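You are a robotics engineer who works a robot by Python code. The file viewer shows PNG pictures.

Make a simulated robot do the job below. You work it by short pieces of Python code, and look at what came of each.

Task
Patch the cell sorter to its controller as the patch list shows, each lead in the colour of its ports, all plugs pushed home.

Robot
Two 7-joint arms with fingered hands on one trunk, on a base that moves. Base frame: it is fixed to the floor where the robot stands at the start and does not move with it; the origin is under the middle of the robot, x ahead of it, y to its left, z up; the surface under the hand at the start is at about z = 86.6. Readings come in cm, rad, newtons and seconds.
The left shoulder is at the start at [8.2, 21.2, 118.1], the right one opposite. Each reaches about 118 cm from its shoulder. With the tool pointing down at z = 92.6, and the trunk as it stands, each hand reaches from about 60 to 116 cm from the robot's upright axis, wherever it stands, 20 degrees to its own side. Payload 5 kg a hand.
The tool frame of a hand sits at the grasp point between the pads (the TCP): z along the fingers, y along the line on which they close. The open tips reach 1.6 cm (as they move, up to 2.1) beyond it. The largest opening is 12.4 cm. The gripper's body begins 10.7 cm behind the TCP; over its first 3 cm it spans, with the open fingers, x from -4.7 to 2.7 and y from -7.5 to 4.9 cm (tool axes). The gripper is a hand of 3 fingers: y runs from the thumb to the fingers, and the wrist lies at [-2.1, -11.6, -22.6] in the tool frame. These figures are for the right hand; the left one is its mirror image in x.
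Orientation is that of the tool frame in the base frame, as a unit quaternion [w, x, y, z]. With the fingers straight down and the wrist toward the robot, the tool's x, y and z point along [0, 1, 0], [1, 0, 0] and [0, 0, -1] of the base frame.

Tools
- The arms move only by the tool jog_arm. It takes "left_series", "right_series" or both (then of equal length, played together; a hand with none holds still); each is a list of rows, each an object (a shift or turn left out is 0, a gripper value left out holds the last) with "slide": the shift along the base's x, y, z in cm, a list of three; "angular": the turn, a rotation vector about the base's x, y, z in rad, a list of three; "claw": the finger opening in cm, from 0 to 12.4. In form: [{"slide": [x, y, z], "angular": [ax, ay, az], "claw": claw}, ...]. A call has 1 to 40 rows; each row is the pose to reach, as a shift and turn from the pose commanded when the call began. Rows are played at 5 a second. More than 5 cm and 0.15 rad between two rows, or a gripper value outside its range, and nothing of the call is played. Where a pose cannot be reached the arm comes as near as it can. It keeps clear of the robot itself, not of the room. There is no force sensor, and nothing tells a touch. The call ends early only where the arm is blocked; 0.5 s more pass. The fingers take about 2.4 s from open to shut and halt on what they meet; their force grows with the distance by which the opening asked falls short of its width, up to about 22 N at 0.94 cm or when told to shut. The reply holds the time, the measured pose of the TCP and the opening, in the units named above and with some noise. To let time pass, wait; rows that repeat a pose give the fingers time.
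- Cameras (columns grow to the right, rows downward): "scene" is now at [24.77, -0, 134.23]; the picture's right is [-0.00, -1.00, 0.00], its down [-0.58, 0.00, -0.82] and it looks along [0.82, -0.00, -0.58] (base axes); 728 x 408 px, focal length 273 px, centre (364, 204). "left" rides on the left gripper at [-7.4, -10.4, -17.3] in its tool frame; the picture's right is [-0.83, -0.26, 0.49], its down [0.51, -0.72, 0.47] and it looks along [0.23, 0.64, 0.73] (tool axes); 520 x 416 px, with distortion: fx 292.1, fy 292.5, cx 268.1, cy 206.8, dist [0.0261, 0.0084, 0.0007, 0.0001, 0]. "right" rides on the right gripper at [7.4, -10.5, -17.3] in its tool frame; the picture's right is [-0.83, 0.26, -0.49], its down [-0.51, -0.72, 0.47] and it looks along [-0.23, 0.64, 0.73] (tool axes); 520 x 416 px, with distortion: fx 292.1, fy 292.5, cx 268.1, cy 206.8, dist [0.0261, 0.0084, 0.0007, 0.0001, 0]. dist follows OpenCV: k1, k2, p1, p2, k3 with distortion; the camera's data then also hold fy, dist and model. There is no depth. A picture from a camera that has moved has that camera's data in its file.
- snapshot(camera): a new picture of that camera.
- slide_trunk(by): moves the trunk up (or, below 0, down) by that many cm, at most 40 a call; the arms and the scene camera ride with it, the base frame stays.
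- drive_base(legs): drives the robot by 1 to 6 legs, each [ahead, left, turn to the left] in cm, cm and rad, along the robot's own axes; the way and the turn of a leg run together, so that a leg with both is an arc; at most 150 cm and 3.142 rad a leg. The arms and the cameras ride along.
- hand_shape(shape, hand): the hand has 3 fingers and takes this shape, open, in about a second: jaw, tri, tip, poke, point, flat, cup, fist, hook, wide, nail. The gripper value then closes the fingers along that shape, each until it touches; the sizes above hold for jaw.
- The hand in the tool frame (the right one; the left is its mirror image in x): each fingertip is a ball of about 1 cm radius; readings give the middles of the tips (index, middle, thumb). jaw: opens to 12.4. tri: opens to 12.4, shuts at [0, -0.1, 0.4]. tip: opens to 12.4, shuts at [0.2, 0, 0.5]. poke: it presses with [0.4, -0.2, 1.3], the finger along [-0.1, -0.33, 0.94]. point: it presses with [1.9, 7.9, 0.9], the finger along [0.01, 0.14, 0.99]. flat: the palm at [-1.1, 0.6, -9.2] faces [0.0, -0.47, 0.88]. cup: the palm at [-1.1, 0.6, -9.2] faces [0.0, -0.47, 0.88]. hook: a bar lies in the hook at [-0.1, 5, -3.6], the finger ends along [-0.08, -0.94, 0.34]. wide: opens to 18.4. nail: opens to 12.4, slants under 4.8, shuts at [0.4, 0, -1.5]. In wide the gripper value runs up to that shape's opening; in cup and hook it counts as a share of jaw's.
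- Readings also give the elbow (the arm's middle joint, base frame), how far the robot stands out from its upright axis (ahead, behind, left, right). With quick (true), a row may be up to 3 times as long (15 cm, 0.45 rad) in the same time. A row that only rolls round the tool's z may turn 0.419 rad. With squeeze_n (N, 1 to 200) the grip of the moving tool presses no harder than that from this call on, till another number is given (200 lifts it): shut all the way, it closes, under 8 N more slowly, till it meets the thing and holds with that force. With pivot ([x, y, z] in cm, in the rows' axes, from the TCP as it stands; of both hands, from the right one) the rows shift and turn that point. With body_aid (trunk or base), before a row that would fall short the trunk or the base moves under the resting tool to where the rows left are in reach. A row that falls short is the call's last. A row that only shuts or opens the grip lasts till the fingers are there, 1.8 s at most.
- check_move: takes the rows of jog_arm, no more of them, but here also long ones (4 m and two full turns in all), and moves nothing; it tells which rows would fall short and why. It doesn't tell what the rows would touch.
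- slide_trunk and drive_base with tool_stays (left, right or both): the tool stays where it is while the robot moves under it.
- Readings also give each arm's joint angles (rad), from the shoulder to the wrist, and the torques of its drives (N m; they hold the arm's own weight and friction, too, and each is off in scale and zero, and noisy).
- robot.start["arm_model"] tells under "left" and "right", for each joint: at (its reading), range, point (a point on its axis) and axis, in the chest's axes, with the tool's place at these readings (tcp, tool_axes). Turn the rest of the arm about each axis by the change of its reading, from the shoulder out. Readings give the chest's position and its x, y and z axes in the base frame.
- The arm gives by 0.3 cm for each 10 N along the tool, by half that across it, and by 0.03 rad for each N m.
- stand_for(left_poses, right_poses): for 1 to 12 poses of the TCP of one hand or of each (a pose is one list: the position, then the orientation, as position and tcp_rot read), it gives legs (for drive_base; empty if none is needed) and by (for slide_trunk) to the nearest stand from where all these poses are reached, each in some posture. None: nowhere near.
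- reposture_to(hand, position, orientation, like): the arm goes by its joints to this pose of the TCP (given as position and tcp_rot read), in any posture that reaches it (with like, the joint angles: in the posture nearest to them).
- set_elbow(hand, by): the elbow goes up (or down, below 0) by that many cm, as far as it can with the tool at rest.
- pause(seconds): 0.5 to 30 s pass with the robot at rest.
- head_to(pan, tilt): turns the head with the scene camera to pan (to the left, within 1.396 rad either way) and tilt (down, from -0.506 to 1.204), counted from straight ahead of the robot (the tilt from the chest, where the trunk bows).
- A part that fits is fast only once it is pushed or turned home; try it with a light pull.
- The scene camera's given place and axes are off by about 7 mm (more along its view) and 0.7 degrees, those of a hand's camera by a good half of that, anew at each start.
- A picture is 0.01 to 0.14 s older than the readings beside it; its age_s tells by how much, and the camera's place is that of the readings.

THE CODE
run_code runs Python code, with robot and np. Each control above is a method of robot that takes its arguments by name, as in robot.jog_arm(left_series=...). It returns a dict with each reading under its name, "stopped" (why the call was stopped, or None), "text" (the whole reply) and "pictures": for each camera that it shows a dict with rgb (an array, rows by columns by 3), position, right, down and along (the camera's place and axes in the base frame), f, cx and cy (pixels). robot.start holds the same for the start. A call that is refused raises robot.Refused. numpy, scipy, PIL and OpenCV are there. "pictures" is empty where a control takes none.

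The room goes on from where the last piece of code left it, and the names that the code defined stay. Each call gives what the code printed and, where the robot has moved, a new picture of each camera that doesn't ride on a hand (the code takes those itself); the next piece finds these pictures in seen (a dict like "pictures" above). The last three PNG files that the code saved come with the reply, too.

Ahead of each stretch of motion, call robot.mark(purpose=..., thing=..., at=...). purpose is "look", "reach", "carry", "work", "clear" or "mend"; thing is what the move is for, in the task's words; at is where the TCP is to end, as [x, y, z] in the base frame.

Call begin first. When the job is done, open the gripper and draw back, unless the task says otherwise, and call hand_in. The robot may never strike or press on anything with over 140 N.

Request:
begin()

```text
The code runs in /workdir/runs/start0.
clock: 0.0
left_position: [65.8, 26.96, 105.77]
left_tcp_rot: [0.0, 0.708, 0.707, 0.0]
left_finger_gap: 12.37
left_shape: jaw
left_fingertips: [[-0.92, 7.1, 0.41], [1.66, 7.16, 0.52], [0.02, -7.23, 0.34]]
left_joint angles: [1.447, 0.923, -0.48, 2.211, 0.972, -1.817, 0.808]
left_joint torques: [29.26, 13.79, 14.63, 2.54, -1.3, 0.81, 0.03]
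left_elbow: [33.96, 57.96, 101.99]
right_position: [65.88, -21.7, 100.46]
right_tcp_rot: [0.0, 0.707, 0.707, 0.0]
right_finger_gap: 12.35
right_shape: jaw
right_fingertips: [[0.9, 7.1, 0.44], [-1.68, 7.2, 0.55], [0.0, -7.23, 0.25]]
right_joint angles: [1.477, 0.913, -0.677, 2.248, -2.25, 1.74, -2.204]
right_joint torques: [28.13, 10.75, 19.25, 0.29, -0.87, -0.92, 0.05]
right_elbow: [34.93, -57.45, 101.76]
trunk travel left (down, up): [-37.5, 18.8]
robot x, y, heading: [-0.07, 0.19, -0.001]
stands out: [75.4, 27.8, 67.9, 66.9]
chest position: [6.56, 0.03, 119.24]
chest axes: [[0.8554, 0.0, -0.518], [0.0, 1.0, 0.0], [0.518, 0.0, 0.8554]]
head pan, tilt: [0.0, 0.618]
at 0 s; pictures: scene
```

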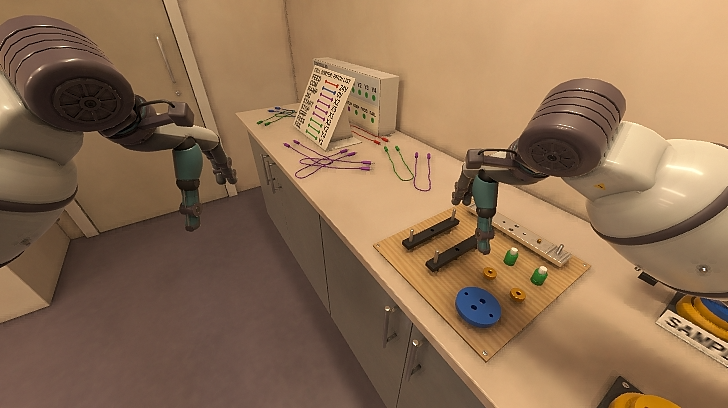

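```python
from PIL import Image
import cv2, json
print(robot.start.keys())
p=robot.start['pictures']['scene']
print({k:v for k,v in p.items() if k!='rgb'})
im=Image.fromarray(p['rgb'])
im.crop((230,40,460,200)).resize((1380,960),Image.LANCZOS).save('a.png')
l=robot.snapshot(camera='left'); r=robot.snapshot(camera='right')
print(l.keys())
Image.fromarray(np.hstack([l['pictures']['left']['rgb'],r['pictures']['right']['rgb']])).save('b.png')
print(robot.start['arm_model'])
```

```text
dict_keys(['stopped', 'text', 'clock', 'left_position', 'left_tcp_rot', 'left_finger_gap', 'left_shape', 'left_fingertips', 'left_joint angles', 'left_joint torques', 'left_elbow', 'right_position', 'right_tcp_rot', 'right_finger_gap', 'right_shape', 'right_fingertips', 'right_joint angles', 'right_joint torques', 'right_elbow', 'trunk travel left (down, up)', 'robot x, y, heading', 'stands out', 'chest position', 'chest axes', 'head pan, tilt', 'pictures', 'arm_model'])
{'position': array([ 24.77,  -0.  , 134.23]), 'right': array([-8.e-04, -1.e+00,  0.e+00]), 'down': array([-5.788e-01,  4.000e-04, -8.155e-01]), 'along': array([ 8.155e-01, -6.000e-04, -5.788e-01]), 'f': 273.3, 'cx': 364.0, 'cy': 204.0, 'age_s': 0.039}
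dict_keys(['stopped', 'text', 'taken', 'pictures'])
{'left': {'at': [1.44601, 0.92328, -0.48031, 2.2122, 0.97232, -1.81689, 0.80774], 'range': [[-1.15192, 2.96706], [-0.40143, 2.56563], [-2.56563, 2.56563], [0.03491, 2.51327], [-2.86234, 2.86234], [-2.00713, 2.00713], [-3.00197, 3.00197]], 'point': [[2.0, 12.79, 0.0], [2.0, 21.17, 0.0], [10.59, 32.62, -1.08], [32.34, 58.33, -0.59], [35.41, 50.13, 11.06], [36.11, 29.09, 32.48], [41.22, 29.09, 30.43]], 'axis': [[0.0, -1.0, 0.0], [0.1244, 0.0, 0.9922], [-0.5985, -0.7976, 0.075], [0.6444, -0.5349, -0.5464], [-0.0233, 0.7005, -0.7133], [-0.2684, -0.6916, -0.6705], [-0.9283, -0.0001, 0.3717]], 'slides': [False, False, False, False, False, False, False], 'tcp': [57.7, 26.96, 19.18], 'tool_axes': [[-0.0004, 1.0, -0.0006], [0.8556, 0.0006, 0.5177], [0.5177, -0.0003, -0.8556]]}, 'right': {'at': [1.47568, 0.91228, -0.67789, 2.24816, -2.24938, 1.7394, -2.20418], 'range': [[-1.15192, 2.96706], [-0.40143, 2.56563], [-2.56563, 2.56563], [0.03491, 2.51327], [-2.86234, 2.86234], [-2.00713, 2.00713], [-3.00197, 3.00197]], 'point': [[2.0, -12.8, 0.0], [2.0, -21.17, 0.0], [10.74, -32.52, -0.83], [33.18, -57.63, -0.16], [37.02, -47.75, 9.85], [38.84, -23.89, 27.98], [43.95, -23.89, 25.94]], 'axis': [[0.0, -1.0, 0.0], [-0.0949, 0.0, -0.9955], [0.6092, -0.7909, -0.0581], [-0.5537, -0.4766, 0.6828], [0.0606, 0.7948, 0.6039], [-0.299, 0.5917, -0.7487], [0.9287, 0.0, -0.3709]], 'slides': [False, False, False, False, False, False, False], 'tcp': [60.43, -21.75, 14.7], 'tool_axes': [[-0.0001, 1.0, -0.0002], [0.8551, 0.0002, 0.5184], [0.5184, -0.0002, -0.8551]]}}
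at 0 s; pictures: a.png, b.png
```

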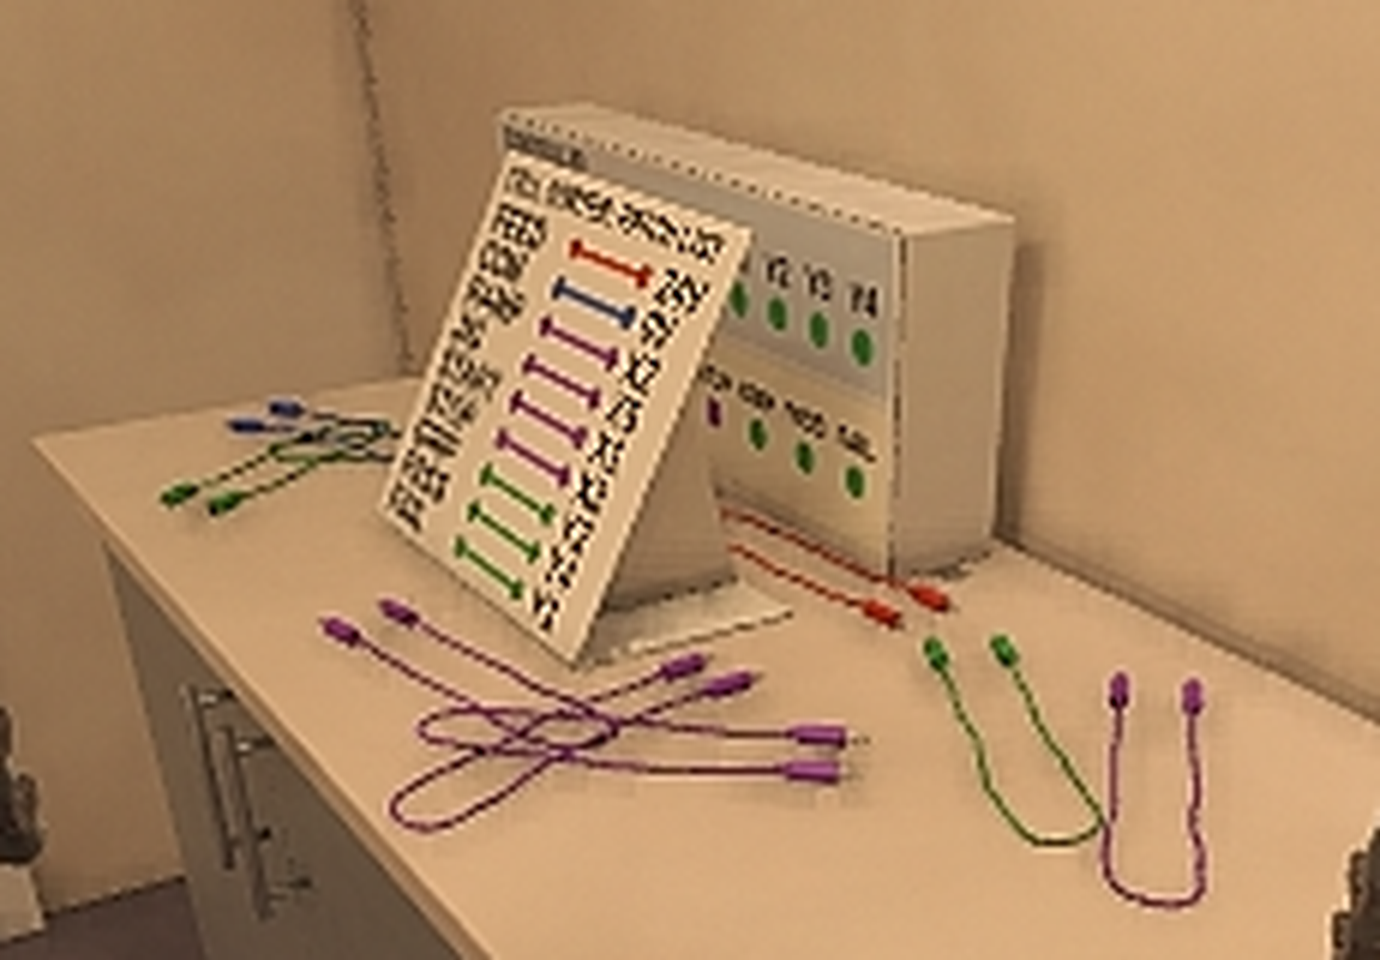

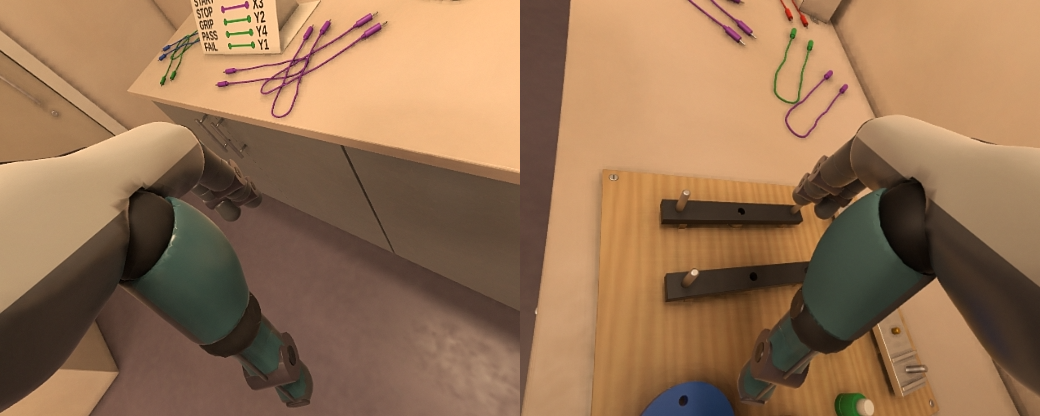

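```python
def ray(p,u,v):
    f=p['f']; fy=p.get('fy',f)
    if 'dist' in p and p['dist'] is not None:
        K=np.array([[f,0,p['cx']],[0,fy,p['cy']],[0,0,1.]])
        x,y=cv2.undistortPoints(np.array([[[u,v]]],float),K,np.array(p['dist'],float))[0,0]
    else:
        x=(u-p['cx'])/f; y=(v-p['cy'])/fy
    d=np.array(p['right'])*x+np.array(p['down'])*y+np.array(p['along'])
    return np.array(p['position'],float), d/np.linalg.norm(d)
def onz(p,u,v,z=86.6):
    o,d=ray(p,u,v); return o+d*(z-o[2])/d[2]
def proj(p,X):
    X=np.atleast_2d(np.array(X,float))-np.array(p['position'])
    c=np.stack([X@np.array(p['right']),X@np.array(p['down']),X@np.array(p['along'])],1)
    f=p['f']; fy=p.get('fy',f)
    K=np.array([[f,0,p['cx']],[0,fy,p['cy']],[0,0,1.]])
    dist=np.array(p['dist'],float) if p.get('dist') is not None else np.zeros(5)
    return cv2.projectPoints(c,np.zeros(3),np.zeros(3),K,dist)[0][:,0]
np.set_printoptions(precision=2,suppress=True,linewidth=160)
def c2(x,y): return 230+x/6-0.5, 40+y/6-0.5
for n,(x,y) in dict(corner=(35,440),edge=(490,958),panelR=(893,578),panelRB=(1000,540),wall=(1378,725),stR=(575,662),stL=(378,515),stRB=(790,612),
  g1=(180,493),g2=(222,503),b1=(243,427),b2=(285,408),p1=(338,630),p2=(395,612),p3=(685,668),p4=(728,685),p5=(818,738),p6=(812,772),r1=(880,612),r2=(928,598),g3=(935,653),g4=(1003,650),p7=(1120,690),p8=(1192,697)).items():
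    print(n,onz(p,*c2(x,y)))
print(onz(p,470,385),onz(p,375,246),onz(p,590,266))
print({k:v for k,v in l['pictures']['left'].items() if k!='rgb'})
```

```text
corner [181.42  72.98  86.6 ]
edge [94.47 16.26 86.6 ]
panelR [146.55  -6.74  86.6 ]
panelRB [154.79 -15.82  86.6 ]
wall [121.17 -37.05  86.6 ]
stR [130.99  16.08  86.6 ]
stL [160.75  36.12  86.6 ]
stRB [139.85   1.17  86.6 ]
g1 [166.34  54.57  86.6 ]
g2 [163.76  50.16  86.6 ]
b1 [185.51  54.44  86.6 ]
b2 [191.82  52.01  86.6 ]
p1 [136.56  33.87  86.6 ]
p2 [139.87  30.42  86.6 ]
p3 [129.99   8.36  86.6 ]
p4 [127.24   5.28  86.6 ]
p5 [119.34  -0.77  86.6 ]
p6 [114.74  -0.37  86.6 ]
r1 [139.85  -5.49  86.6 ]
r2 [142.53  -9.21  86.6 ]
g3 [132.49  -9.09  86.6 ]
g4 [133.   -13.92  86.6 ]
p7 [126.44 -21.16  86.6 ]
p8 [125.35 -25.81  86.6 ]
[ 43.15 -16.52  86.6 ] [73.91 -2.76 86.6 ] [ 67.39 -51.6   86.6 ]
{'position': array([ 55.46,  19.55, 123.09]), 'right': array([-0.26, -0.83, -0.49]), 'down': array([-0.72,  0.51, -0.47]), 'along': array([ 0.64,  0.23, -0.73]), 'f': 292.1, 'cx': 268.1, 'cy': 206.8, 'fy': 292.5, 'dist': array([0.03, 0.01, 0.  , 0.  , 0.  ]), 'model': 'radial', 'age_s': 0.029}
at 0 s; pictures: none, as the robot has not moved
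```

```python
def tri(obs):
    A=np.zeros((3,3));b=np.zeros(3)
    for pp,u,v in obs:
        o,d=ray(pp,u,v);M=np.eye(3)-np.outer(d,d);A+=M;b+=M@o
    X=np.linalg.solve(A,b)
    return X,[np.round(np.linalg.norm(proj(pp,X)[0]-[u,v]),1) for pp,u,v in obs]
pl=l['pictures']['left'];pr=r['pictures']['right']
Image.fromarray(pl['rgb']).crop((120,0,400,140)).resize((1400,700),Image.LANCZOS).save('a.png')
Image.fromarray(pr['rgb']).crop((120,0,400,140)).resize((1400,700),Image.LANCZOS).save('b.png')
print(tri([(p,*c2(575,662)),(pl,280,54)]),tri([(p,*c2(378,515)),(pl,202,53)]),tri([(p,*c2(35,440)),(pl,128,92)]))
print(onz(pl,280,54),onz(pl,202,53),onz(pl,128,92),onz(pl,519,171))
```

```text
(array([123.38,  15.08,  89.44]), [np.float64(1.4), np.float64(2.6)]) (array([148.58,  32.89,  90.74]), [np.float64(0.3), np.float64(0.4)]) (array([148.88,  57.88,  95.71]), [np.float64(1.8), np.float64(2.9)])
[127.84  14.9   86.6 ] [160.07  34.54  86.6 ] [176.52  69.29  86.6 ] [72.53  1.87 86.6 ]
at 0 s; pictures: a.png, b.png
```

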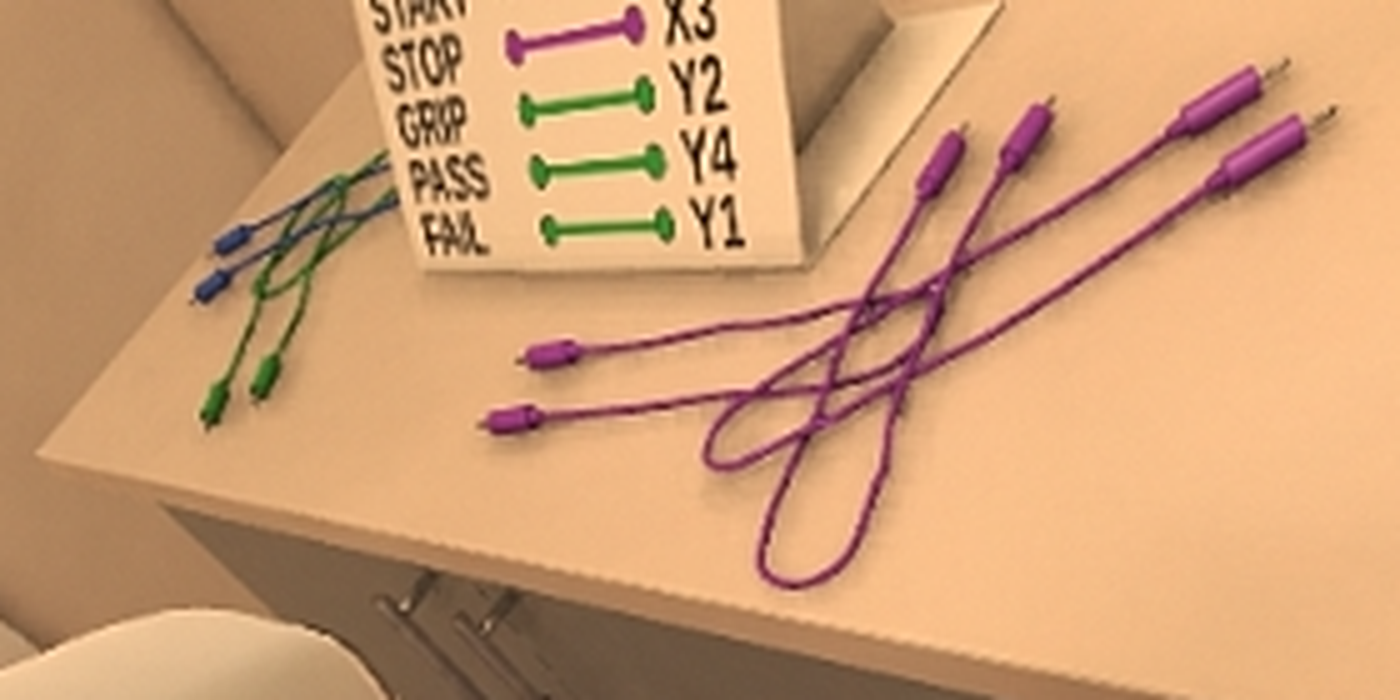

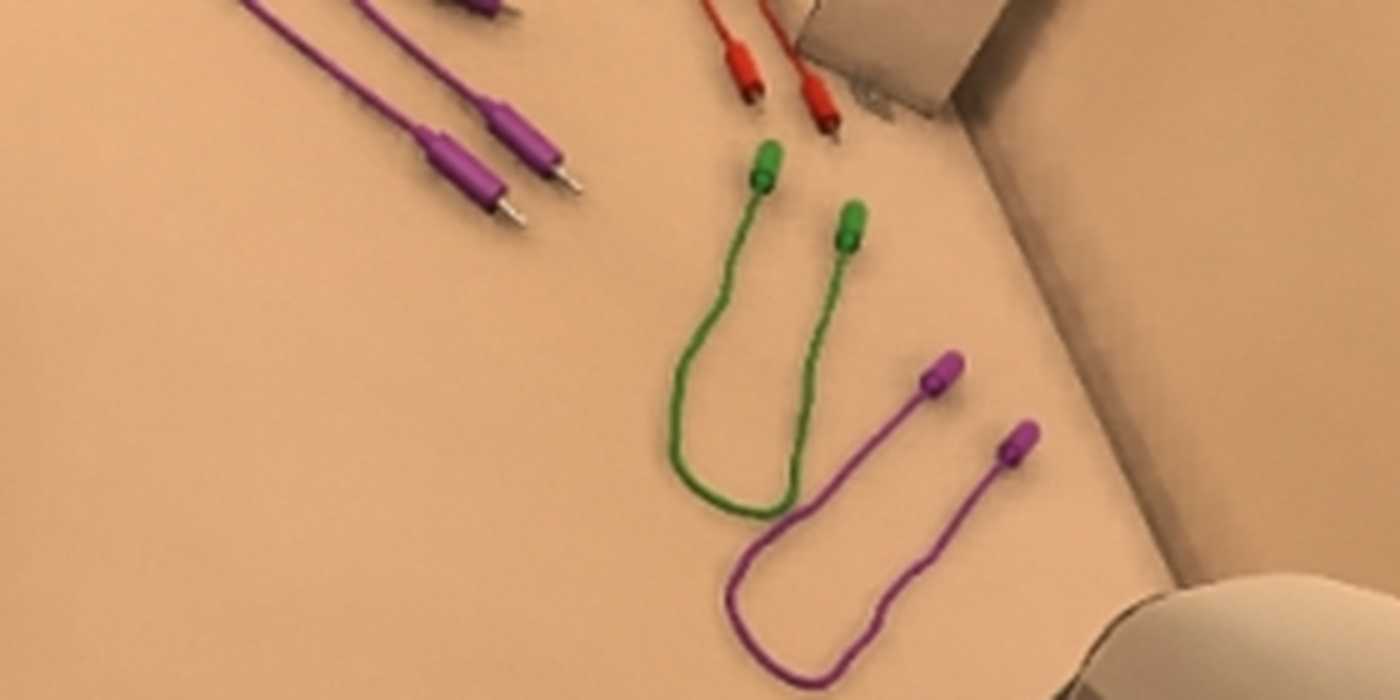

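```python
O=np.array([43.15,-16.52]); ang=np.arctan2(72.98+16.52,181.42-43.15)
e=np.array([np.cos(ang),np.sin(ang)]); n=np.array([np.sin(ang),-np.cos(ang)])
def sd(X): X=np.array(X)[:2]-O; return np.array([X@e,X@n])
for nm,(u,v) in dict(door1=(88,237),door2=(236,193),wallc=(262,187),cab=(50,305),cab2=(0,323),cab3=(70,240),plinth=(330,315),pl2=(385,407)).items():
    X=onz(p,u,v,0);print(nm,X,sd(X))
print('wallcorner',sd(onz(p,*c2(410,378))))
print(sd([0,0]))
Image.fromarray(p['rgb']).resize((1456,816),Image.LANCZOS).save('a.png')
# panel top
for nm,(x,y) in dict(TR=(903,232),TL=(500,120)).items():
    o,d=ray(p,*c2(x,y)); t=(47.9-sd(o)[1])/(d[:2]@n); X=o+t*d; print(nm,X,sd(X))
```

```text
door1 [172.71 200.04   0.  ] [ 226.44 -111.4 ]
door2 [231.08 114.99   0.  ] [229.23  -8.28]
wallc [241.29  94.71   0.  ] [226.77  14.29]
cab [116.66 175.15   0.  ] [ 165.86 -120.96]
cab2 [105.91 191.37   0.  ] [ 165.65 -140.42]
cab3 [169.54 210.32   0.  ] [ 229.36 -121.75]
plinth [110.4   18.29   0.  ] [75.37  7.32]
pl2 [68.46 -8.74  0.  ] [25.47  7.22]
wallcorner [165.53  37.84]
[-27.25 -37.32]
TR [146.51  -6.68 111.35] [92.12 47.9 ]
TL [202.44  29.53 110.85] [158.74  47.9 ]
at 0 s; pictures: a.png
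```

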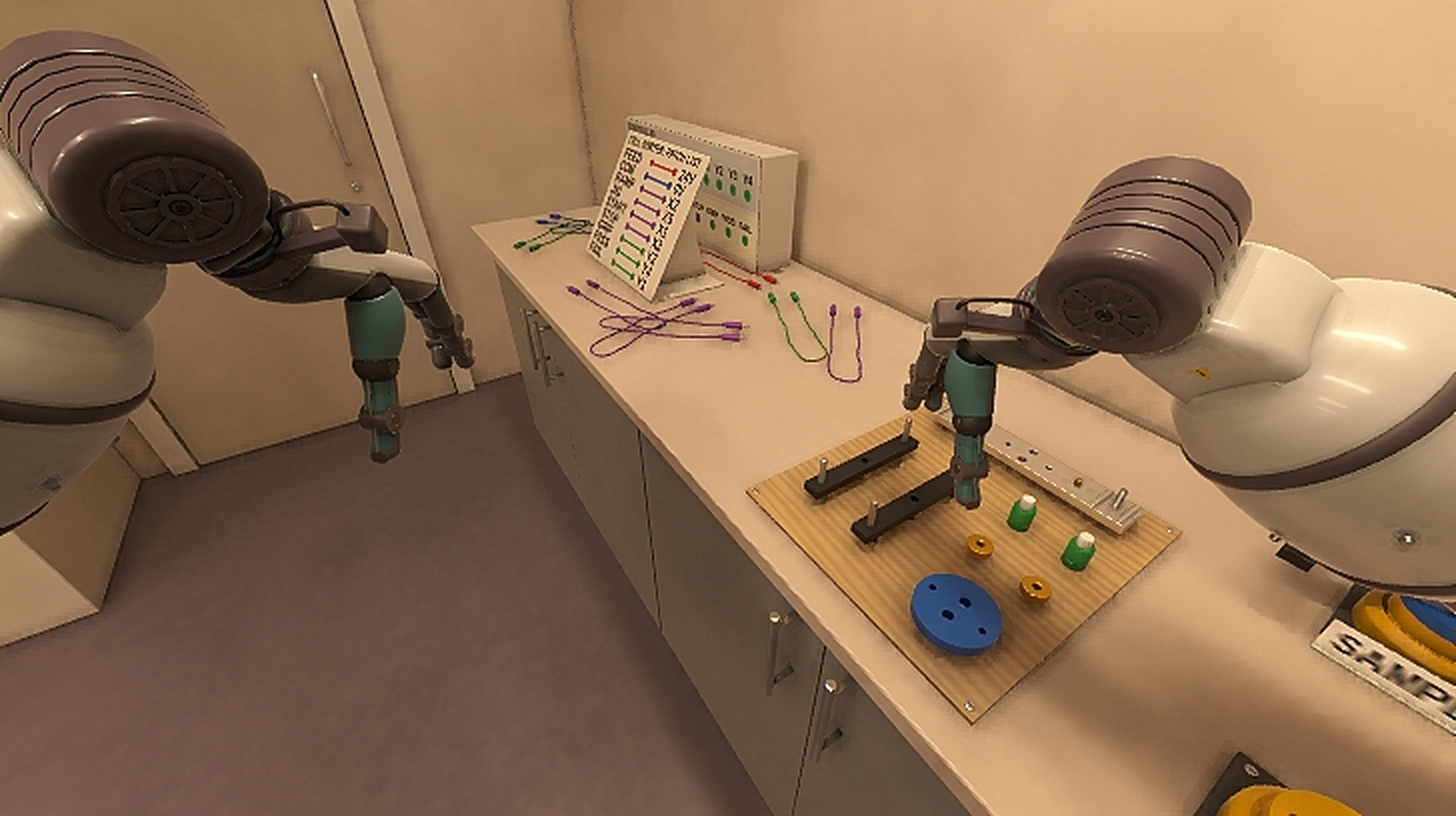

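```python
robot.mark(purpose='look',thing='free floor on the way to the controller',at=[65.9,-21.7,100.5])
o=robot.head_to(pan=1.1,tilt=0.618)
print(o['text'])
```

```text
clock: 1.7
left_position: [65.8, 26.96, 105.77]
left_tcp_rot: [0.0, 0.708, 0.707, 0.0]
left_finger_gap: 12.37
left_shape: jaw
left_fingertips: [[-0.92, 7.1, 0.41], [1.66, 7.16, 0.52], [0.02, -7.23, 0.34]]
left_joint angles: [1.447, 0.923, -0.48, 2.211, 0.972, -1.817, 0.808]
left_joint torques: [28.77, 13.24, 14.48, 2.4, -1.36, 0.78, 0.02]
left_elbow: [33.96, 57.96, 101.99]
right_position: [65.87, -21.7, 100.46]
right_tcp_rot: [0.0, 0.707, 0.707, 0.0]
right_finger_gap: 12.38
right_shape: jaw
right_fingertips: [[0.9, 7.1, 0.44], [-1.68, 7.2, 0.55], [0.0, -7.23, 0.25]]
right_joint angles: [1.477, 0.913, -0.677, 2.248, -2.25, 1.74, -2.204]
right_joint torques: [28.17, 10.94, 19.84, 0.49, -0.79, -0.97, 0.03]
right_elbow: [34.93, -57.45, 101.76]
trunk travel left (down, up): [-37.5, 18.8]
robot x, y, heading: [-0.07, 0.19, -0.001]
stands out: [75.4, 27.8, 67.9, 66.9]
chest position: [6.56, 0.03, 119.24]
chest axes: [[0.8554, 0.0, -0.518], [0.0, 1.0, 0.0], [0.518, 0.0, 0.8554]]
head pan, tilt: [1.098, 0.618]
at 2 s; pictures: scene
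```

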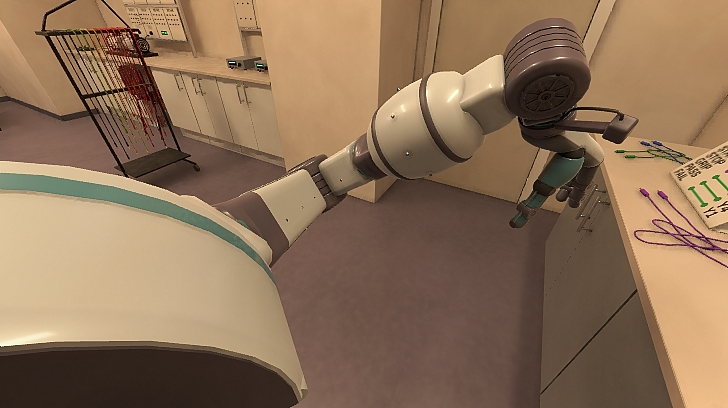

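```python
robot.mark(purpose='reach',thing='cell sorter and controller panel',at=[124,31,100.5])
o=robot.head_to(pan=0.0,tilt=0.55)
o=robot.drive_base(legs=[[40,60,0],[41.5,67.7,-0.997]])
print(o['text'])
```

```text
clock: 15.2
left_position: [163.9, 53.65, 105.75]
left_tcp_rot: [0.0, 0.964, 0.266, 0.0]
left_finger_gap: 12.37
left_shape: jaw
left_fingertips: [[-0.92, 7.1, 0.41], [1.66, 7.16, 0.52], [0.02, -7.23, 0.34]]
left_joint angles: [1.447, 0.923, -0.48, 2.211, 0.972, -1.817, 0.808]
left_joint torques: [28.58, 13.68, 15.07, 2.81, -1.51, 0.6, -0.01]
left_elbow: [174.81, 97.26, 101.77]
right_position: [122.14, 28.7, 100.41]
right_tcp_rot: [0.0, 0.964, 0.267, 0.0]
right_finger_gap: 12.38
right_shape: jaw
right_fingertips: [[0.9, 7.1, 0.44], [-1.68, 7.2, 0.55], [0.0, -7.23, 0.25]]
right_joint angles: [1.477, 0.913, -0.677, 2.248, -2.25, 1.74, -2.204]
right_joint torques: [27.48, 11.67, 19.53, 0.35, -0.74, -1.08, 0.02]
right_elbow: [75.36, 37.28, 101.78]
trunk travel left (down, up): [-37.5, 18.8]
robot x, y, heading: [107.13, 96.29, -1.033]
stands out: [75.4, 27.8, 67.9, 67.0]
chest position: [110.5, 90.78, 119.13]
chest axes: [[0.4379, -0.7349, -0.5179], [0.8592, 0.5116, 0.0005], [0.2646, -0.4452, 0.8555]]
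head pan, tilt: [0.0, 0.548]
cut short: leg 2
at 15 s; pictures: scene
```

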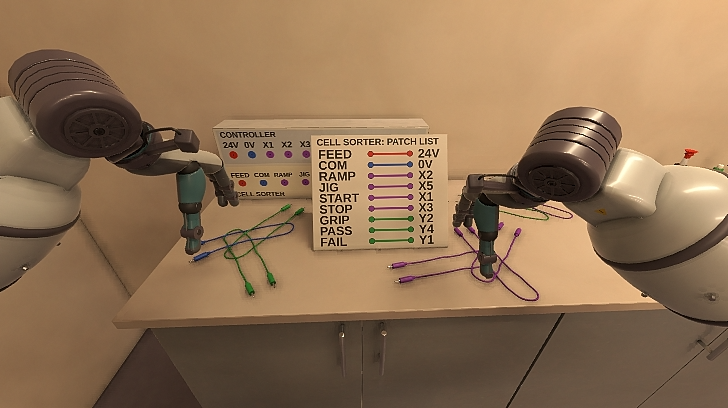

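```python
print(o['stopped'])
def snap(c): return robot.snapshot(camera=c)['pictures'][c]
def avg(c,n=4):
    ps=[snap(c) for _ in range(n)]
    q=dict(ps[-1]); q['rgb']=np.mean([x['rgb'].astype(float) for x in ps],0).round().astype(np.uint8); return q
def crop(p,box,s,name):
    im=Image.fromarray(p['rgb']).crop(box); im.resize((im.width*s,im.height*s),Image.LANCZOS).save(name)
S1=avg('scene');L1=avg('left');R1=avg('right')
crop(S1,(170,100,590,320),4,'a.png')
crop(L1,(0,0,520,416),2,'b.png');crop(R1,(0,0,520,416),2,'c.png')
```

```text
None
at 15 s; pictures: a.png, b.png, c.png
```

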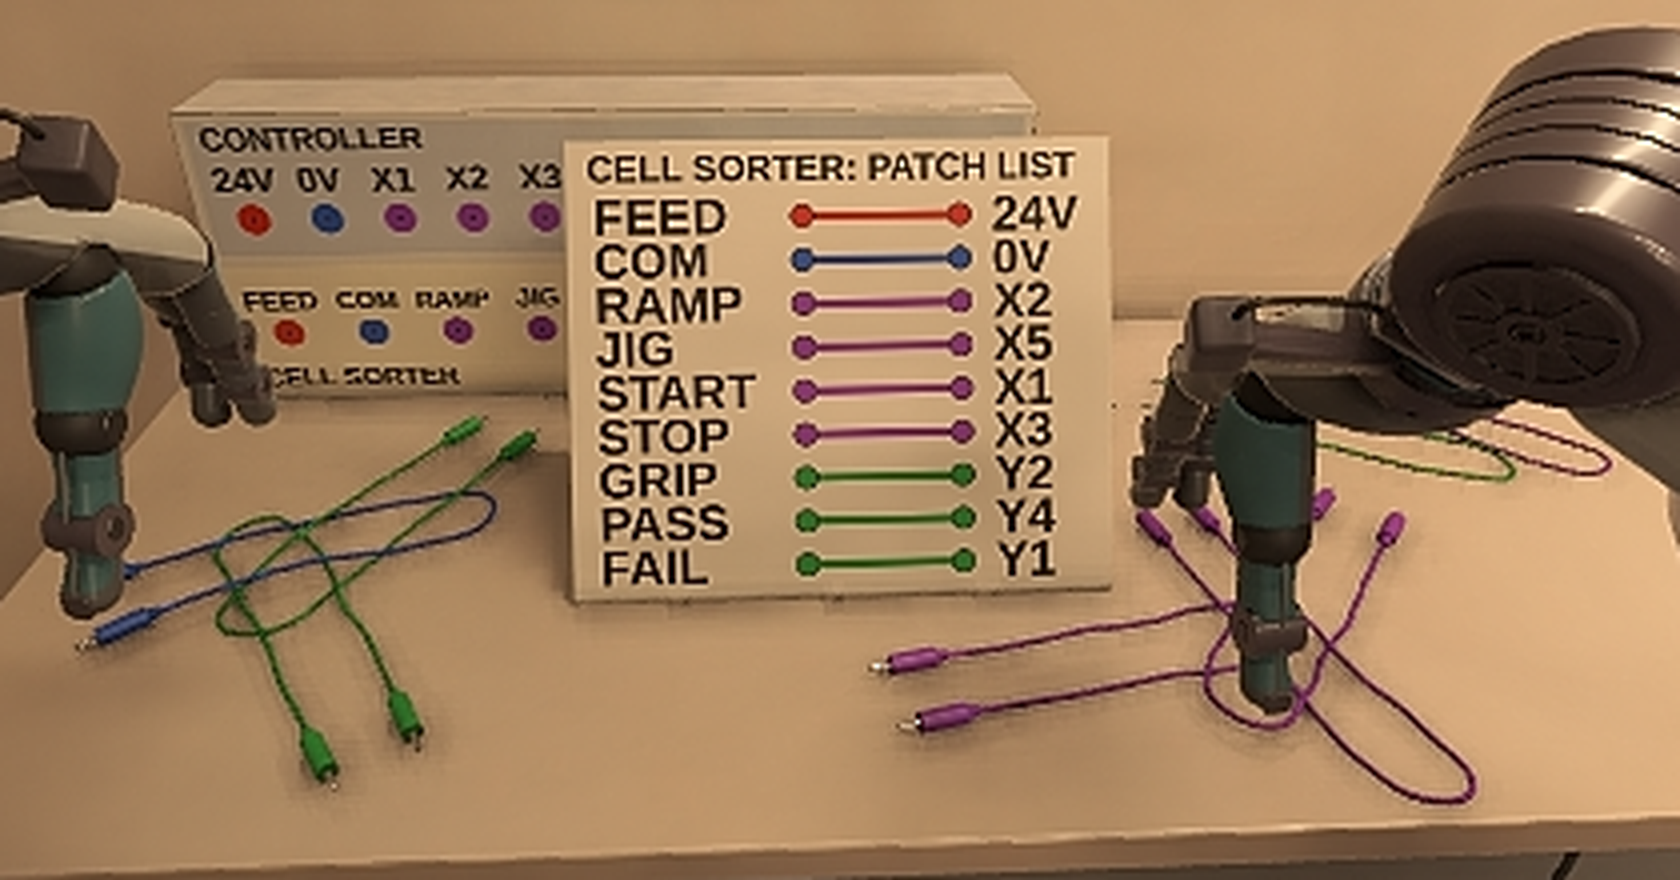

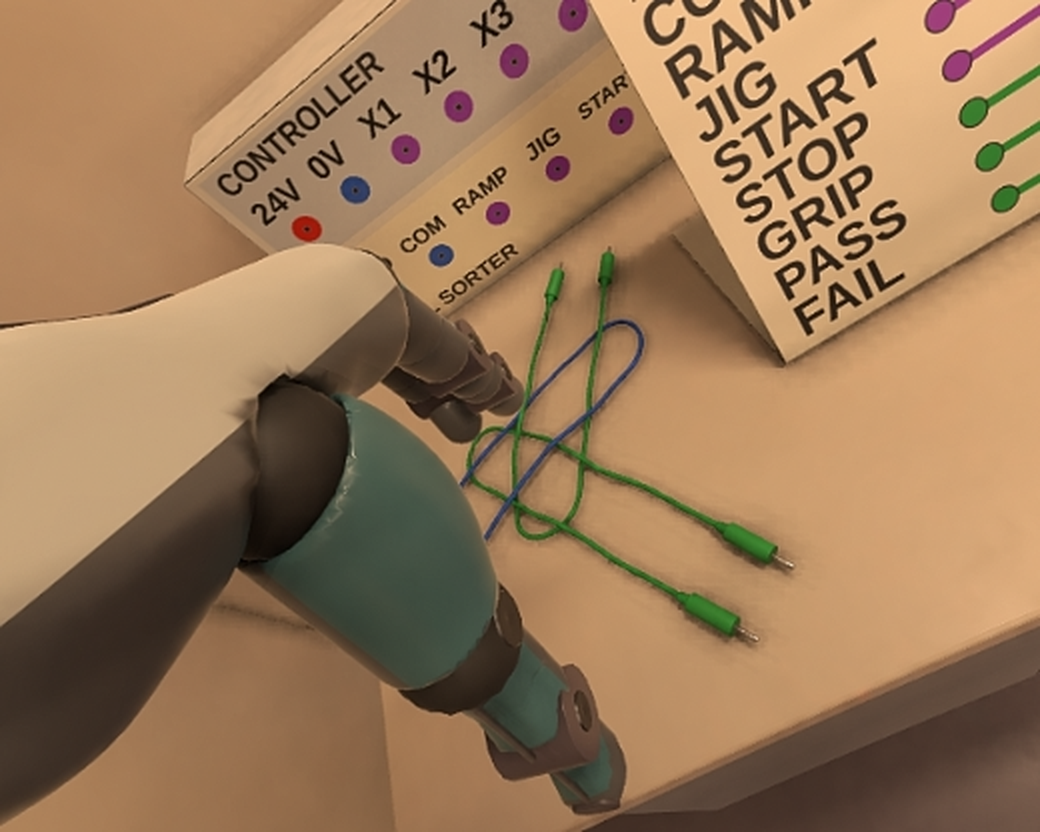

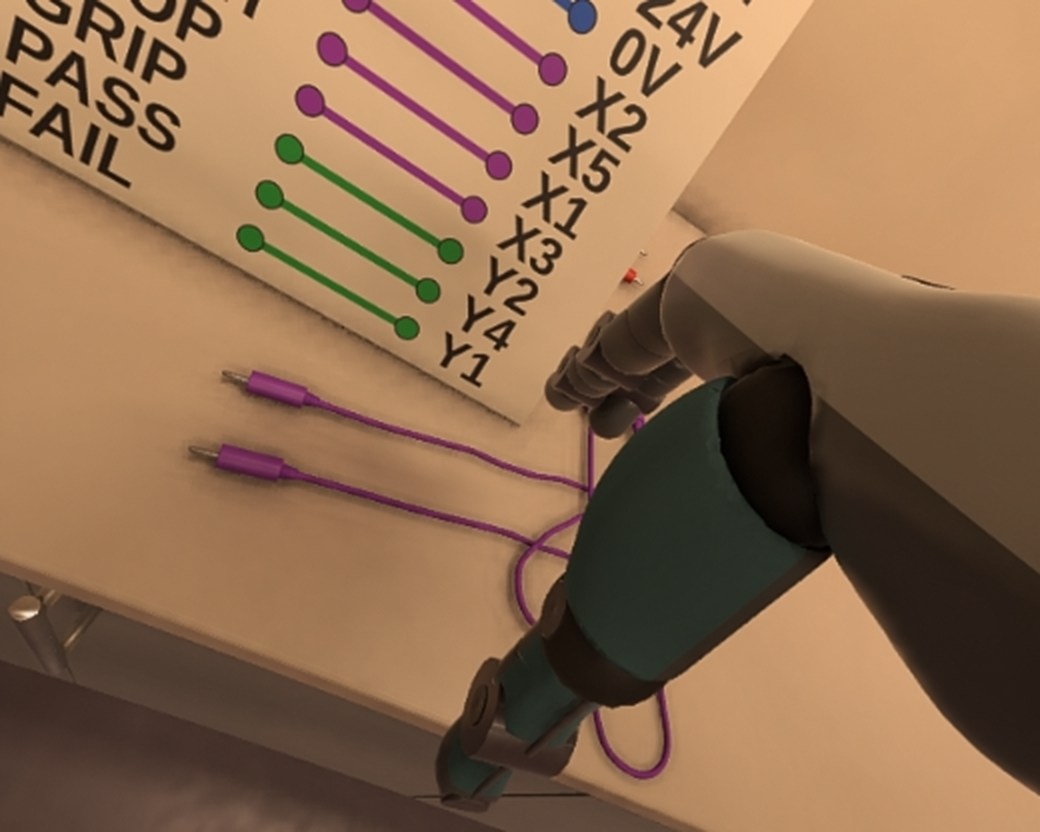

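```python
S0=p
def c3(x,y): return 170+x/4-0.5,100+y/4-0.5
def c4(x,y): return x/2-0.5,y/2-0.5
def sdz(X): return np.r_[sd(X),X[2]]
for nm,obs in dict(
 stBR=[(S0,*c2(575,662)),(S1,*c3(1111,587)),(R1,*c4(519,424))],
 stBL=[(S0,*c2(378,515)),(S1,*c3(574,601)),(L1,*c4(786,362))],
 stTR=[(S0,*c2(752,228)),(S1,*c3(1109,137))],
 stTL=[(S0,*c2(510,152)),(S1,*c3(564,142))],
 pTR=[(S0,*c2(903,232)),(S1,*c3(1035,111))],
 pTRB=[(S0,*c2(1015,217)),(S1,*c3(1007,72))],
 pTL=[(S0,*c2(498,118)),(S1,*c3(171,115)),(L1,*c4(186,185))],
 v24=[(S1,*c3(254,219)),(L1,*c4(307,229))],
 X3=[(S1,*c3(544,217)),(L1,*c4(514,62))],
 JIG=[(S1,*c3(542,328)),(L1,*c4(558,168))],
 COM=[(S1,*c3(374,332)),(L1,*c4(441,256))],
 g=[(S1,*c3(320,755)),(L1,*c4(712,614))],
 pp=[(S1,*c3(948,716)),(R1,*c4(250,463))],
 ).items():
    X,res=tri(obs);print(nm,sdz(X),res)
print(sd([107.13,96.29]))
crop(S0,(310,90,400,165),14,'a.png')
crop(S0,(230,40,460,200),6,'b.png')
```

```text
stBR [89.6  19.58 87.57] [np.float64(0.2), np.float64(2.3), np.float64(4.0)]
stBL [125.18  19.21  87.69] [np.float64(0.8), np.float64(1.7), np.float64(0.6)]
stTR [ 89.93  34.48 113.33] [np.float64(0.1), np.float64(0.1)]
stTL [125.19  33.94 113.47] [np.float64(0.3), np.float64(0.6)]
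pTR [ 91.47  47.42 111.47] [np.float64(0.1), np.float64(0.1)]
pTRB [ 91.52  57.27 111.69] [np.float64(0.6), np.float64(0.7)]
pTL [155.25  46.24 111.66] [np.float64(0.3), np.float64(2.2), np.float64(3.5)]
v24 [147.88  38.06 106.82] [np.float64(1.3), np.float64(2.7)]
X3 [129.03  44.42 104.22] [np.float64(1.3), np.float64(2.9)]
JIG [130.17  43.74  95.25] [np.float64(1.0), np.float64(1.9)]
COM [142.72  41.8   96.26] [np.float64(0.6), np.float64(1.1)]
g [137.31   6.7   88.61] [np.float64(0.0), np.float64(0.0)]
pp [102.42   8.72  87.66] [np.float64(2.0), np.float64(4.5)]
[115.01 -59.94]
at 15 s; pictures: a.png, b.png
```

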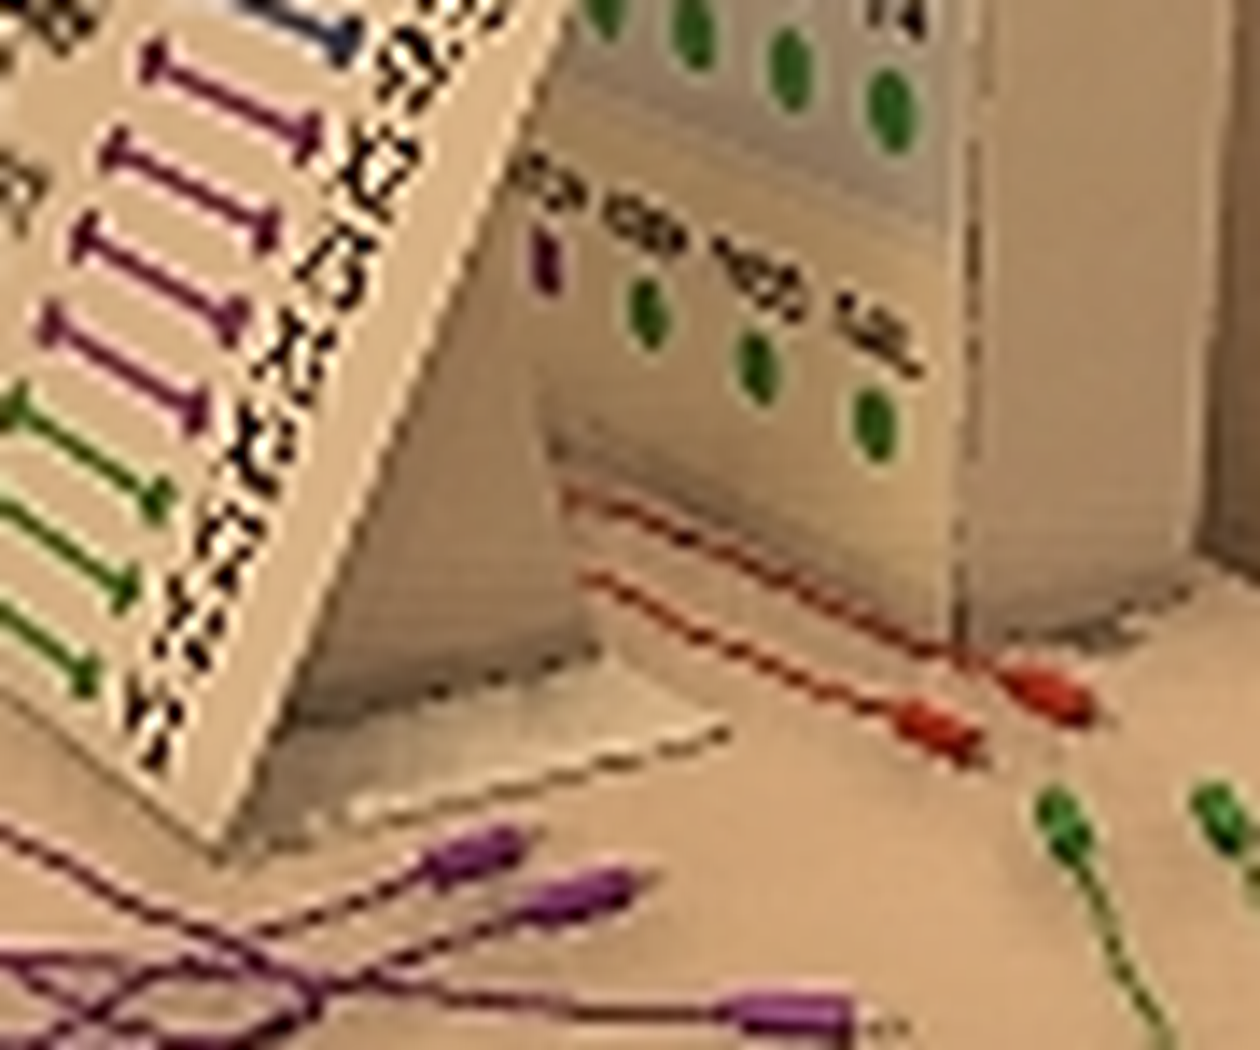

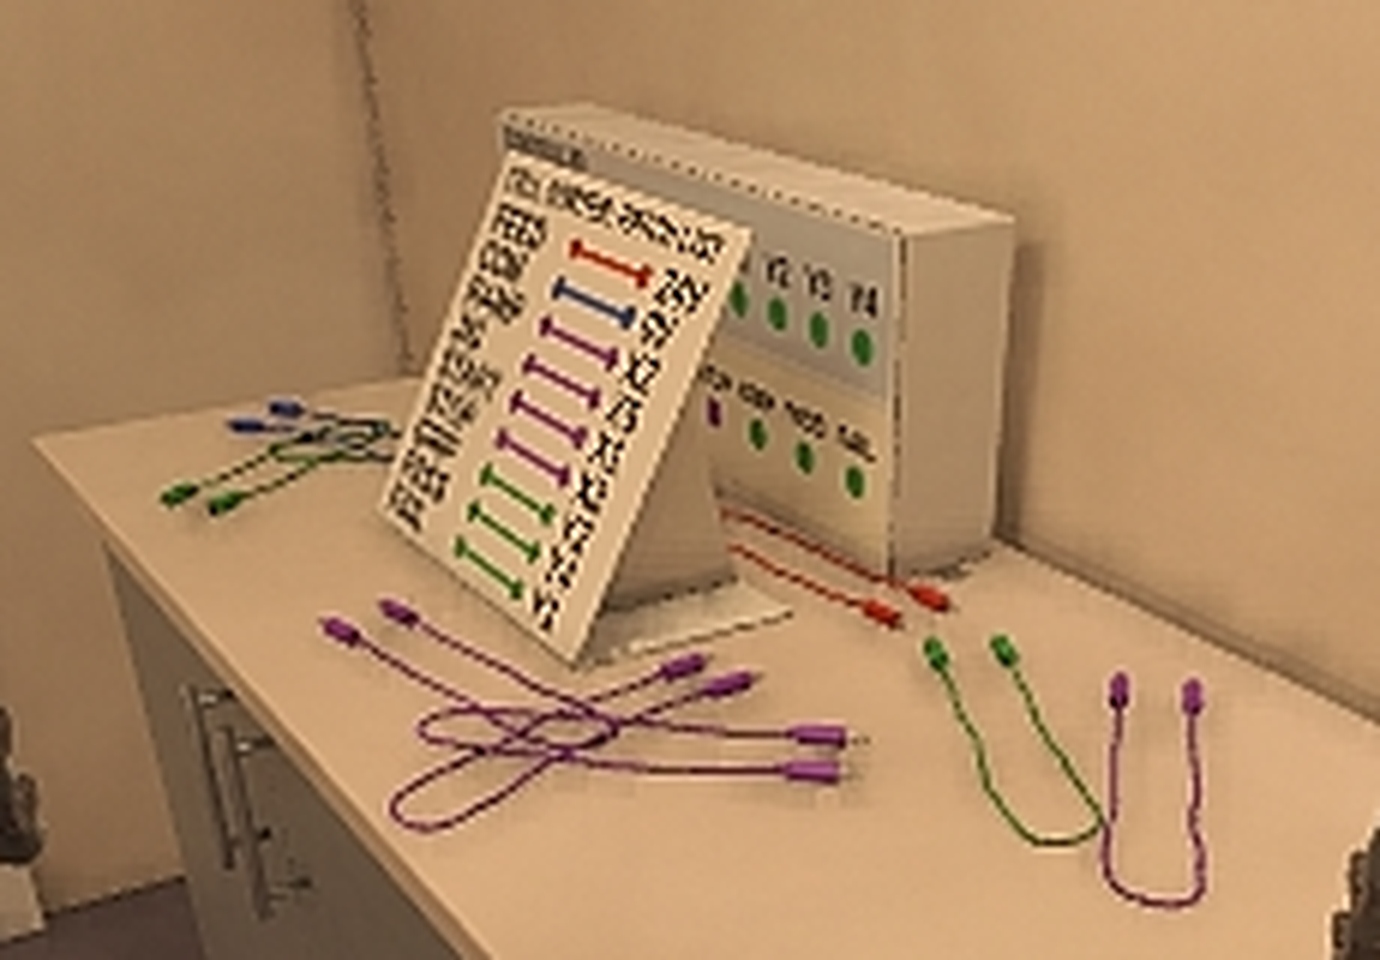

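```python
def W(s,d,z): 
    s=np.asarray(s,float);d=np.asarray(d,float)
    return np.stack([O[0]+s*e[0]+d*n[0],O[1]+s*e[1]+d*n[1],np.zeros_like(s)+z],-1)
def projv(p,X):
    X=X-np.array(p['position'])
    x=X@np.array(p['right']);y=X@np.array(p['down']);z=X@np.array(p['along'])
    zz=np.where(z>1e-3,z,np.nan);x=x/zz;y=y/zz
    if p.get('dist') is not None:
        k1,k2,p1,p2,k3=p['dist'];r2=x*x+y*y;k=1+k1*r2+k2*r2*r2+k3*r2**3
        x,y=x*k+2*p1*x*y+p2*(r2+2*x*x),y*k+p1*(r2+2*y*y)+2*p2*x*y
    return np.stack([p['f']*x+p['cx'],p.get('fy',p['f'])*y+p['cy']],-1)
def ortho(p,s0,s1,d0,d1,k,z=86.8,grid=10):
    ss=s1-(np.arange(int((s1-s0)*k))+.5)/k; dd=d1-(np.arange(int((d1-d0)*k))+.5)/k
    Sg,Dg=np.meshgrid(ss,dd); uv=np.nan_to_num(projv(p,W(Sg,Dg,z)),nan=-10).astype(np.float32)
    im=cv2.remap(p['rgb'],uv[...,0],uv[...,1],cv2.INTER_CUBIC)
    if grid:
        for s in range(int(np.ceil(s0/grid))*grid,int(s1)+1,grid):
            x=int((s1-s)*k); cv2.putText(im,str(s),(x-10,im.shape[0]-4),0,0.4,(255,255,255),1)
            for d in range(int(np.ceil(d0/grid))*grid,int(d1)+1,grid):
                y=int((d1-d)*k); cv2.drawMarker(im,(x,y),(0,255,255),cv2.MARKER_CROSS,5,1)
        for d in range(int(np.ceil(d0/grid))*grid,int(d1)+1,grid): cv2.putText(im,str(d),(2,int((d1-d)*k)+4),0,0.4,(255,255,255),1)
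    return im
Image.fromarray(np.vstack([ortho(q,-30,175,-5,65,7) for q in (S0,S1)])).save('a.png')
Image.fromarray(np.vstack([ortho(q,-30,175,-5,65,7) for q in (pr,pl)])).save('b.png')
```

```text
at 15 s; pictures: a.png, b.png
```

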